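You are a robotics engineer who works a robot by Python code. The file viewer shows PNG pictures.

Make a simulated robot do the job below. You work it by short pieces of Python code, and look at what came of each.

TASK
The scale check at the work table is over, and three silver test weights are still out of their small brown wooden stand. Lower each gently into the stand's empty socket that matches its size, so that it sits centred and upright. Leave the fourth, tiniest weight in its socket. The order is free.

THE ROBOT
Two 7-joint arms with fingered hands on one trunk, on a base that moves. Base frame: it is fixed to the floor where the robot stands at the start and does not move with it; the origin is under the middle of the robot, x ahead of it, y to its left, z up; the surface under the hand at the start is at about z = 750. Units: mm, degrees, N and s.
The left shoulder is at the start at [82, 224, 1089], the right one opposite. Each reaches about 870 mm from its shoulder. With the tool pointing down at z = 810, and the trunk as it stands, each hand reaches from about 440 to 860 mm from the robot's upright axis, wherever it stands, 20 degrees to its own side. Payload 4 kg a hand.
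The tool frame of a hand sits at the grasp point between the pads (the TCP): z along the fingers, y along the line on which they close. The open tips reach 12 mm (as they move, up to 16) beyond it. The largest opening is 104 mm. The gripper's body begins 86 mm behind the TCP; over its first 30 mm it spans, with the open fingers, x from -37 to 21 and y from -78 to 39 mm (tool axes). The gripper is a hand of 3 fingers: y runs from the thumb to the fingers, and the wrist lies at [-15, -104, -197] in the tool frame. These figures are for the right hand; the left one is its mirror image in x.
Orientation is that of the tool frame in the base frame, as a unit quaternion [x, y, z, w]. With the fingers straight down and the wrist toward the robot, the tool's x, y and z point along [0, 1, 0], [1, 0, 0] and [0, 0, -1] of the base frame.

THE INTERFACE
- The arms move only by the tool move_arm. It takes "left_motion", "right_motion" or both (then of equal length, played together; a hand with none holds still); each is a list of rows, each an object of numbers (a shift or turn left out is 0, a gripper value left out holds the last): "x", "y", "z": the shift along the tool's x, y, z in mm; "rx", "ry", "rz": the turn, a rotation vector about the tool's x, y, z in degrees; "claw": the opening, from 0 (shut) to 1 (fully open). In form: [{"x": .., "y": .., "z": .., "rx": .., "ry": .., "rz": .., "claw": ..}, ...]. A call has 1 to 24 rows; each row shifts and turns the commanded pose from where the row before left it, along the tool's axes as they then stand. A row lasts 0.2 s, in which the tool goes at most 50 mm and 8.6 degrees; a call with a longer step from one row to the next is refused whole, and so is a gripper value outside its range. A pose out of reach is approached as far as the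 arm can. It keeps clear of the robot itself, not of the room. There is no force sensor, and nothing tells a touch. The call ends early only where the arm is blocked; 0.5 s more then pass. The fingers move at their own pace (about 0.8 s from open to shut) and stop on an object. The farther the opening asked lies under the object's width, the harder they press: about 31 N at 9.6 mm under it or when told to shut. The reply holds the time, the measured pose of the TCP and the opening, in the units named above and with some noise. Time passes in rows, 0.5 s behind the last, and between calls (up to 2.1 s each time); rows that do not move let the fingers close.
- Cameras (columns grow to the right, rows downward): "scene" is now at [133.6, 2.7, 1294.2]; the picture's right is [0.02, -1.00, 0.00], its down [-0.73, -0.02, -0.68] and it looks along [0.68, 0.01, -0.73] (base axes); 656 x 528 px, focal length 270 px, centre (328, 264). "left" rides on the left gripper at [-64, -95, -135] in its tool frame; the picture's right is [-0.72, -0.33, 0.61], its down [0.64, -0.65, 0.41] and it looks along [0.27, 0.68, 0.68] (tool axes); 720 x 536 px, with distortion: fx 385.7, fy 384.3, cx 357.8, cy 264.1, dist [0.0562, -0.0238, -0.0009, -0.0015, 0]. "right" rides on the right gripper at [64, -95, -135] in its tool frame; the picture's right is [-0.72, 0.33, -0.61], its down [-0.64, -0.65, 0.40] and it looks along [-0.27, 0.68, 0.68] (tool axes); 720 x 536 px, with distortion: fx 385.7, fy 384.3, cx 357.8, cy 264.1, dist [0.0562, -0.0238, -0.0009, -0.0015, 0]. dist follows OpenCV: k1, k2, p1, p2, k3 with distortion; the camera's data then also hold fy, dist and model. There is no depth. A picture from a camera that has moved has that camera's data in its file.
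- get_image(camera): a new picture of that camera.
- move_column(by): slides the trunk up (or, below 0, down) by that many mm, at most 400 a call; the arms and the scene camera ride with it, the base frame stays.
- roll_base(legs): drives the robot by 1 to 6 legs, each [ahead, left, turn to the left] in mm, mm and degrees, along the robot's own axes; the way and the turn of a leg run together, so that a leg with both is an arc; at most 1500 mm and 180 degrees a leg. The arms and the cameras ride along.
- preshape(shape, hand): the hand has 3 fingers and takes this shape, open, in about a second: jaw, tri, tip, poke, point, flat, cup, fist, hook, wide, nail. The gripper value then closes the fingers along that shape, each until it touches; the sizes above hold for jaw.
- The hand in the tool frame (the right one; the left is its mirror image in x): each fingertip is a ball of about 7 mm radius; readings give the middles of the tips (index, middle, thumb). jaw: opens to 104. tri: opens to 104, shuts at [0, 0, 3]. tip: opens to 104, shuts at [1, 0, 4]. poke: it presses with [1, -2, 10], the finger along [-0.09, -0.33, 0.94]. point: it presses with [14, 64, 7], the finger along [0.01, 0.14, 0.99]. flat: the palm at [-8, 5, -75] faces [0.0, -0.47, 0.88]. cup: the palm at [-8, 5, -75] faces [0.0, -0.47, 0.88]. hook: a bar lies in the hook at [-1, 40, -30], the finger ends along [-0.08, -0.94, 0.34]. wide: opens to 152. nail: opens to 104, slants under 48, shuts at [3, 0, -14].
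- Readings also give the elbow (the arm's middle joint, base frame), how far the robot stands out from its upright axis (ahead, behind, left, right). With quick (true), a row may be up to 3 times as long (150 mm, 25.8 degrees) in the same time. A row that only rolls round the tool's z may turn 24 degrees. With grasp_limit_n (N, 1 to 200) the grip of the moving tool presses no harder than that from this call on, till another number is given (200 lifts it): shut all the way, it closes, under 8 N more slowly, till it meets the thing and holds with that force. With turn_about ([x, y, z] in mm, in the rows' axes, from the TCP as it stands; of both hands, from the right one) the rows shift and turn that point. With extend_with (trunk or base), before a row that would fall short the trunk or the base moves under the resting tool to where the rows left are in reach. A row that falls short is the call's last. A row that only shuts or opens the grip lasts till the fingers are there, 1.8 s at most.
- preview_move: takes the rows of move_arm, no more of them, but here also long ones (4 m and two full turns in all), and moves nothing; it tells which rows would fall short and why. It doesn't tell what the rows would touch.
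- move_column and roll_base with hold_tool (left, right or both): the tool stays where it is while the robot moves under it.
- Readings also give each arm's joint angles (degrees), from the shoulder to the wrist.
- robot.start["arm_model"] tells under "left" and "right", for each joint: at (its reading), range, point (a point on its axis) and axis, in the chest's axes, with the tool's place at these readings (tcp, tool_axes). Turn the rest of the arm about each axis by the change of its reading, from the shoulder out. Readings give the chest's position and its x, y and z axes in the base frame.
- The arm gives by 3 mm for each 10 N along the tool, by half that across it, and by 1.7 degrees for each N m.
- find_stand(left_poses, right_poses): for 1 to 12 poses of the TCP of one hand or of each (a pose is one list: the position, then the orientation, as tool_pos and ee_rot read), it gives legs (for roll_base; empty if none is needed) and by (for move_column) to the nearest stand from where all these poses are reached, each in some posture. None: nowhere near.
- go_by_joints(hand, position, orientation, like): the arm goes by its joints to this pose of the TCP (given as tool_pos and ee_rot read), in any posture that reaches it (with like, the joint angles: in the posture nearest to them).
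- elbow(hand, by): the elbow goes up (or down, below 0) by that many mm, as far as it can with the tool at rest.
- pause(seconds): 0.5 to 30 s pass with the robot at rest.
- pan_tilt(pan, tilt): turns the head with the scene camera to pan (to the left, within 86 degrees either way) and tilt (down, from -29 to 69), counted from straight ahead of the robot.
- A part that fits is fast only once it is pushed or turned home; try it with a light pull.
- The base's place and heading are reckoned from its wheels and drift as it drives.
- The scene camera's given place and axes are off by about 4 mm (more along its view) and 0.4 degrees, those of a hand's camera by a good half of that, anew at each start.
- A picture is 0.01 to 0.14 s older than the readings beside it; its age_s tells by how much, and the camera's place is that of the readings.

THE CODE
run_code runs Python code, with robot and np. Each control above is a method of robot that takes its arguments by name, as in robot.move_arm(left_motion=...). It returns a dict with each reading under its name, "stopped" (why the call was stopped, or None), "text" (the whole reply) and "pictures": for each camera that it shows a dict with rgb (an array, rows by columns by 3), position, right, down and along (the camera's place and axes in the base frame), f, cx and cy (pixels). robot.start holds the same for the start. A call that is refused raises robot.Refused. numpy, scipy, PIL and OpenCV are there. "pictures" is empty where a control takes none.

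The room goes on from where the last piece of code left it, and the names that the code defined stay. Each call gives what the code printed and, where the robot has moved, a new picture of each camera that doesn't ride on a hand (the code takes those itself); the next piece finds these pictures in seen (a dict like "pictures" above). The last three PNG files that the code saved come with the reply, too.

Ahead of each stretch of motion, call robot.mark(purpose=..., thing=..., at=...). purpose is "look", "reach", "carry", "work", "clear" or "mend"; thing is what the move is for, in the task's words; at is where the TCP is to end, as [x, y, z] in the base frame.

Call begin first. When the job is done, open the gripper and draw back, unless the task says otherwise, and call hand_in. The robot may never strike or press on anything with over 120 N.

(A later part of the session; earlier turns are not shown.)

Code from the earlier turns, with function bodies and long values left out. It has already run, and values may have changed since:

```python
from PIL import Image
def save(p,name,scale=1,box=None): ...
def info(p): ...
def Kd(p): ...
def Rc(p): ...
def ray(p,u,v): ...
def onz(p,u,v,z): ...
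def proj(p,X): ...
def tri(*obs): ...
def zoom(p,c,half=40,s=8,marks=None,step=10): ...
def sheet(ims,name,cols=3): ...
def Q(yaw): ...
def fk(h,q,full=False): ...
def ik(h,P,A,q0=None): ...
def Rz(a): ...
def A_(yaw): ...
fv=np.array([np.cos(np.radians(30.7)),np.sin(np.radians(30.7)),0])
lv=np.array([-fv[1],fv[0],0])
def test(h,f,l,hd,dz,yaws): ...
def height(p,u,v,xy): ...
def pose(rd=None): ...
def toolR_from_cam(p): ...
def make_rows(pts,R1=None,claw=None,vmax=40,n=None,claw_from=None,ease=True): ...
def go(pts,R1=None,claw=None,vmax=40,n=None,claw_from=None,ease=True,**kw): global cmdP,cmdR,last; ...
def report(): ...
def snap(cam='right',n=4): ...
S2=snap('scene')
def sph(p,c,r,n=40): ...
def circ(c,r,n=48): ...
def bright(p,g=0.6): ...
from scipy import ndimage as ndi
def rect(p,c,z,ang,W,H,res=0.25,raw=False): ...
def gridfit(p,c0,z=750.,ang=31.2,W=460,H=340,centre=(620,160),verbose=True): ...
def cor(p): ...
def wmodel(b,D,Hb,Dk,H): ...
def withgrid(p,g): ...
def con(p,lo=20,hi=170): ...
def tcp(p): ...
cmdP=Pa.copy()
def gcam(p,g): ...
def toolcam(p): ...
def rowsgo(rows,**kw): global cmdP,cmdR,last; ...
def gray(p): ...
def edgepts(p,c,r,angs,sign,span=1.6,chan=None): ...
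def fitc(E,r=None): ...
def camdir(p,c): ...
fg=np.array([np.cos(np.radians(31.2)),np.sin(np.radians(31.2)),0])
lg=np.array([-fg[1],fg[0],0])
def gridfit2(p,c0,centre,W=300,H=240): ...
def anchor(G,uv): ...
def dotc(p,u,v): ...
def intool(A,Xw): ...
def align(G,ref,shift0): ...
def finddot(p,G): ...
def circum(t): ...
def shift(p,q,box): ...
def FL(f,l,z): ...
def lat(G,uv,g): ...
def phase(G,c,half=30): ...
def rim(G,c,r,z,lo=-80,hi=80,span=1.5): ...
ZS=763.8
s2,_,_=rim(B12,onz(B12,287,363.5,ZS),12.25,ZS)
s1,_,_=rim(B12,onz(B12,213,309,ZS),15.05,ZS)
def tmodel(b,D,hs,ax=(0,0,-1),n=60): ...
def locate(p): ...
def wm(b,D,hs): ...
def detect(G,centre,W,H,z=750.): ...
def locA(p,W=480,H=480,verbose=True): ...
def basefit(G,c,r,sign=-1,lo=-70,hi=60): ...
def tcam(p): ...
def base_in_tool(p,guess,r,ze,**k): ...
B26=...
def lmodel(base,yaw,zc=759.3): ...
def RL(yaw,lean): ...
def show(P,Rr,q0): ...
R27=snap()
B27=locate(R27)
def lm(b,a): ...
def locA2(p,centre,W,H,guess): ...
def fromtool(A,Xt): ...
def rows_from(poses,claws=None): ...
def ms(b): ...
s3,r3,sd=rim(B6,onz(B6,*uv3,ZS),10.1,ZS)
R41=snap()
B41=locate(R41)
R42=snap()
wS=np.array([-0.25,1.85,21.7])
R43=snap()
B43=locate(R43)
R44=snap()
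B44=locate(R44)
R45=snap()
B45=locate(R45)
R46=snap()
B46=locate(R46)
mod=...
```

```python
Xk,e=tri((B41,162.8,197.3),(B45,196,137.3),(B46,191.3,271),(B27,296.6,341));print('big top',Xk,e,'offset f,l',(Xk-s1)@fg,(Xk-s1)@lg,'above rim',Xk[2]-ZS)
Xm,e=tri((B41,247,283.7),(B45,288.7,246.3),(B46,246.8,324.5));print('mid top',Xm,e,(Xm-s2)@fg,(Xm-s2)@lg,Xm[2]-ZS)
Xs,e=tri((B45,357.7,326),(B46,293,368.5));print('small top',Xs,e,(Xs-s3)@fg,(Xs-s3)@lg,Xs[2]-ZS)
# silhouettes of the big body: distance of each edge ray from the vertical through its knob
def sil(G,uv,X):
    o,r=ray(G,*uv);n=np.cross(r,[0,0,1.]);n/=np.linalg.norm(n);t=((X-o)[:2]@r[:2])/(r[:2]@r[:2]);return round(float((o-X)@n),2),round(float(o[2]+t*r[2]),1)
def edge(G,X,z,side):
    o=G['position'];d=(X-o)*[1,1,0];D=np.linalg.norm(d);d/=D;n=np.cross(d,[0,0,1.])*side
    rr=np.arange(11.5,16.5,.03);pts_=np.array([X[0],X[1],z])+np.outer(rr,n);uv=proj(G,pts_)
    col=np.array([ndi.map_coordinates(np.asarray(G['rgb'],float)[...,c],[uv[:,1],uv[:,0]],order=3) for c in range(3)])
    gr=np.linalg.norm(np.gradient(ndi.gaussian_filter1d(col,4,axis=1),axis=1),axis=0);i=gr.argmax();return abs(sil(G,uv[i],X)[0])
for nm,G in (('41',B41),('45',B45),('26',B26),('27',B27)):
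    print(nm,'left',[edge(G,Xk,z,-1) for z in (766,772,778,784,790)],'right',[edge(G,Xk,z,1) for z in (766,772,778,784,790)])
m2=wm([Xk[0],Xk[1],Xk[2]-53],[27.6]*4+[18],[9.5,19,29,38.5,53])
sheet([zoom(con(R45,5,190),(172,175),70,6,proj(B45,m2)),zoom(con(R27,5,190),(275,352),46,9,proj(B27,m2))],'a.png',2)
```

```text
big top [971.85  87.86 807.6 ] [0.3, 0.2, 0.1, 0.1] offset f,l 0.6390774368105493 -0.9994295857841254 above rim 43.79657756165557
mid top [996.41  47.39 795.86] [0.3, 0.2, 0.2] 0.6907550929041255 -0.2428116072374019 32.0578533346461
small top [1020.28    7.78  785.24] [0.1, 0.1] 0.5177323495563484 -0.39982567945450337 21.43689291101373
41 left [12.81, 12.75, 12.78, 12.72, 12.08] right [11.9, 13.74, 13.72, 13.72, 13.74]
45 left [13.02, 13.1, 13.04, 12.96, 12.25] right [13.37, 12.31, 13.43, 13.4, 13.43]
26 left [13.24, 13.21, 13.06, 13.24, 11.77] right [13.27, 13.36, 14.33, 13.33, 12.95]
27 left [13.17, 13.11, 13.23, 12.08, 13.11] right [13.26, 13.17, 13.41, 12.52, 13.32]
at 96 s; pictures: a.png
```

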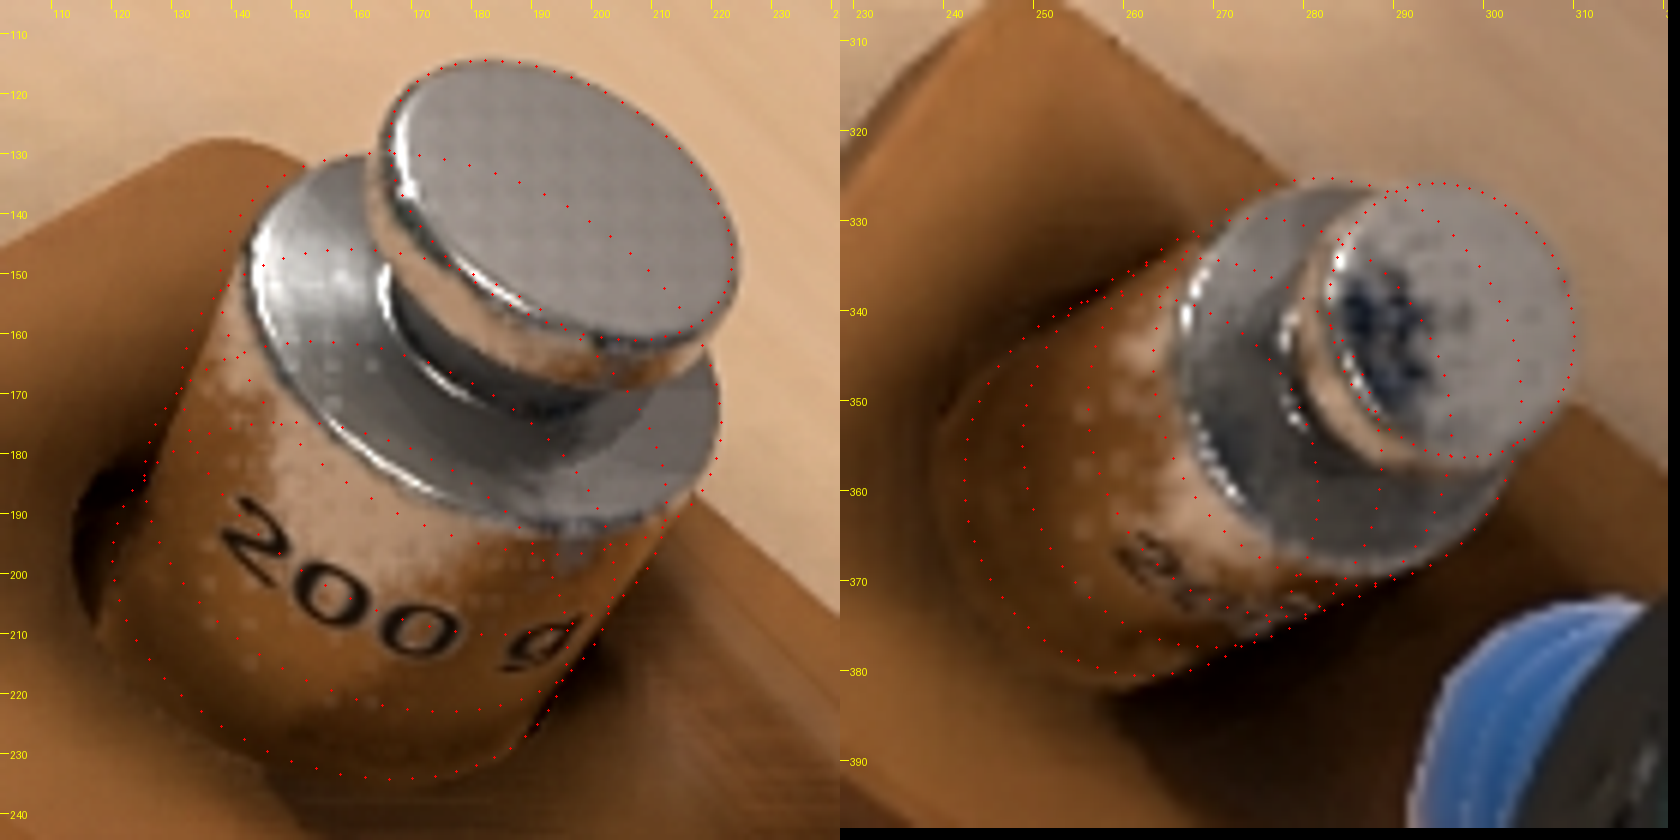

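```python
S9=snap('scene',8)
ims=[Image.fromarray(p['rgb']).crop((330,170,640,390)).resize((930,660),Image.LANCZOS) for p in (S2,S9)]
sheet(ims,'a.png',2)
sheet([zoom(con(S2,10,170),(426,224),38,11),zoom(con(S9,10,170),(426,224),38,11)],'b.png',2)
```

```text
at 96 s; pictures: a.png, b.png
```

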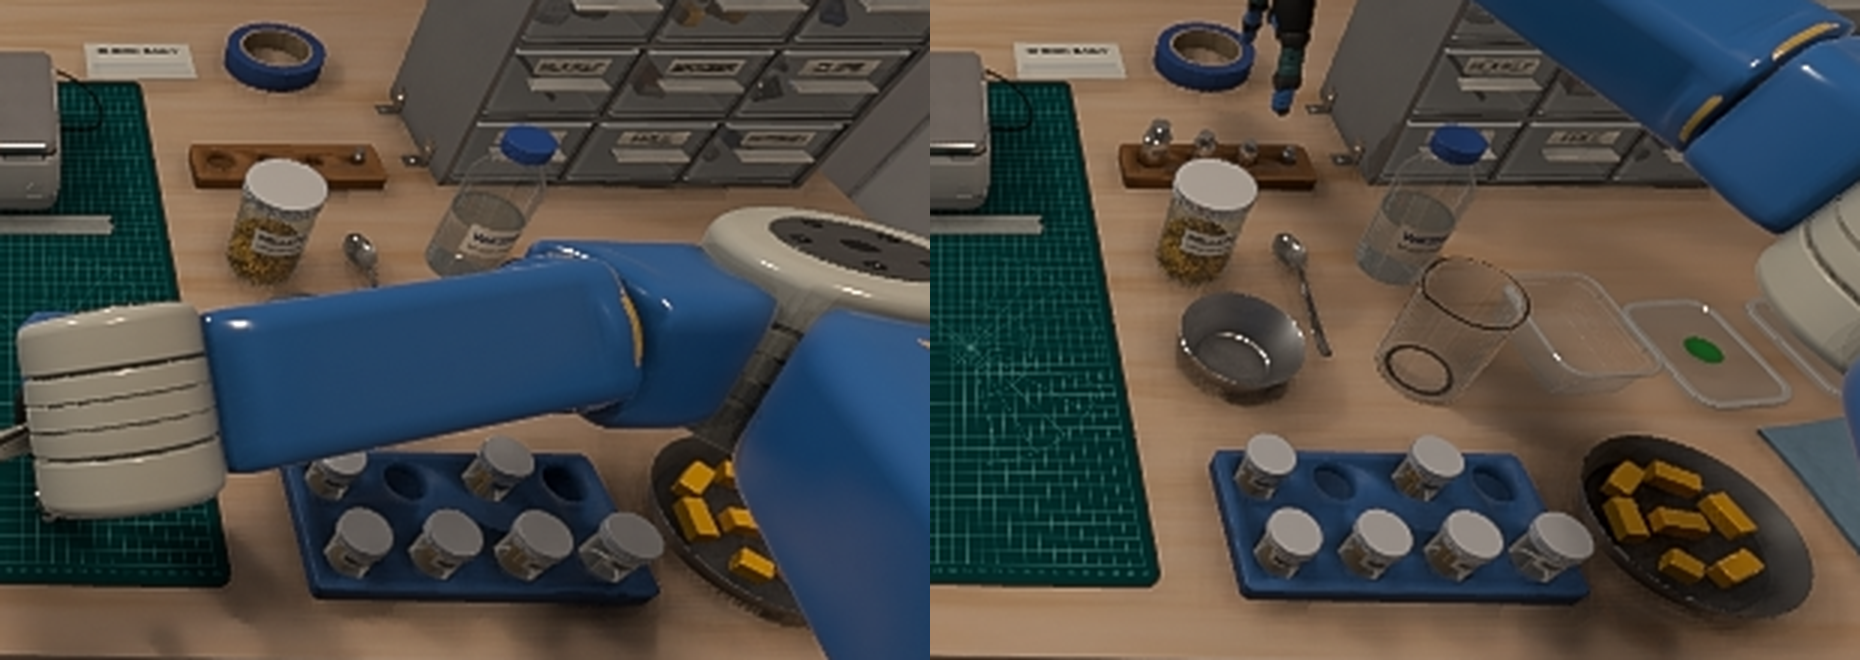

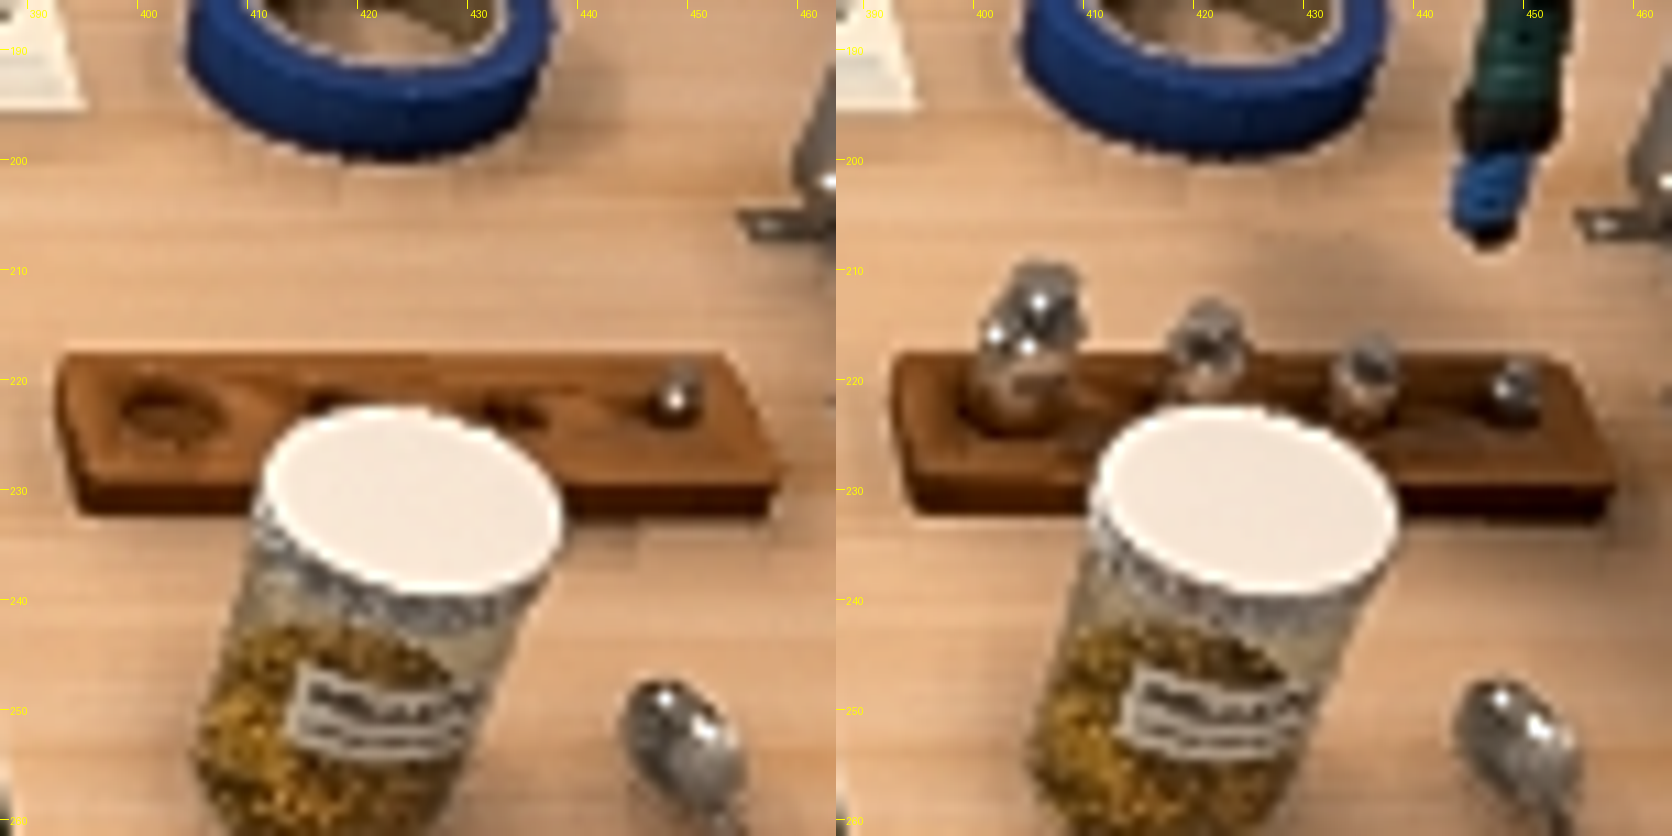

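Request:
hand_in()

```text
Handed in.
```

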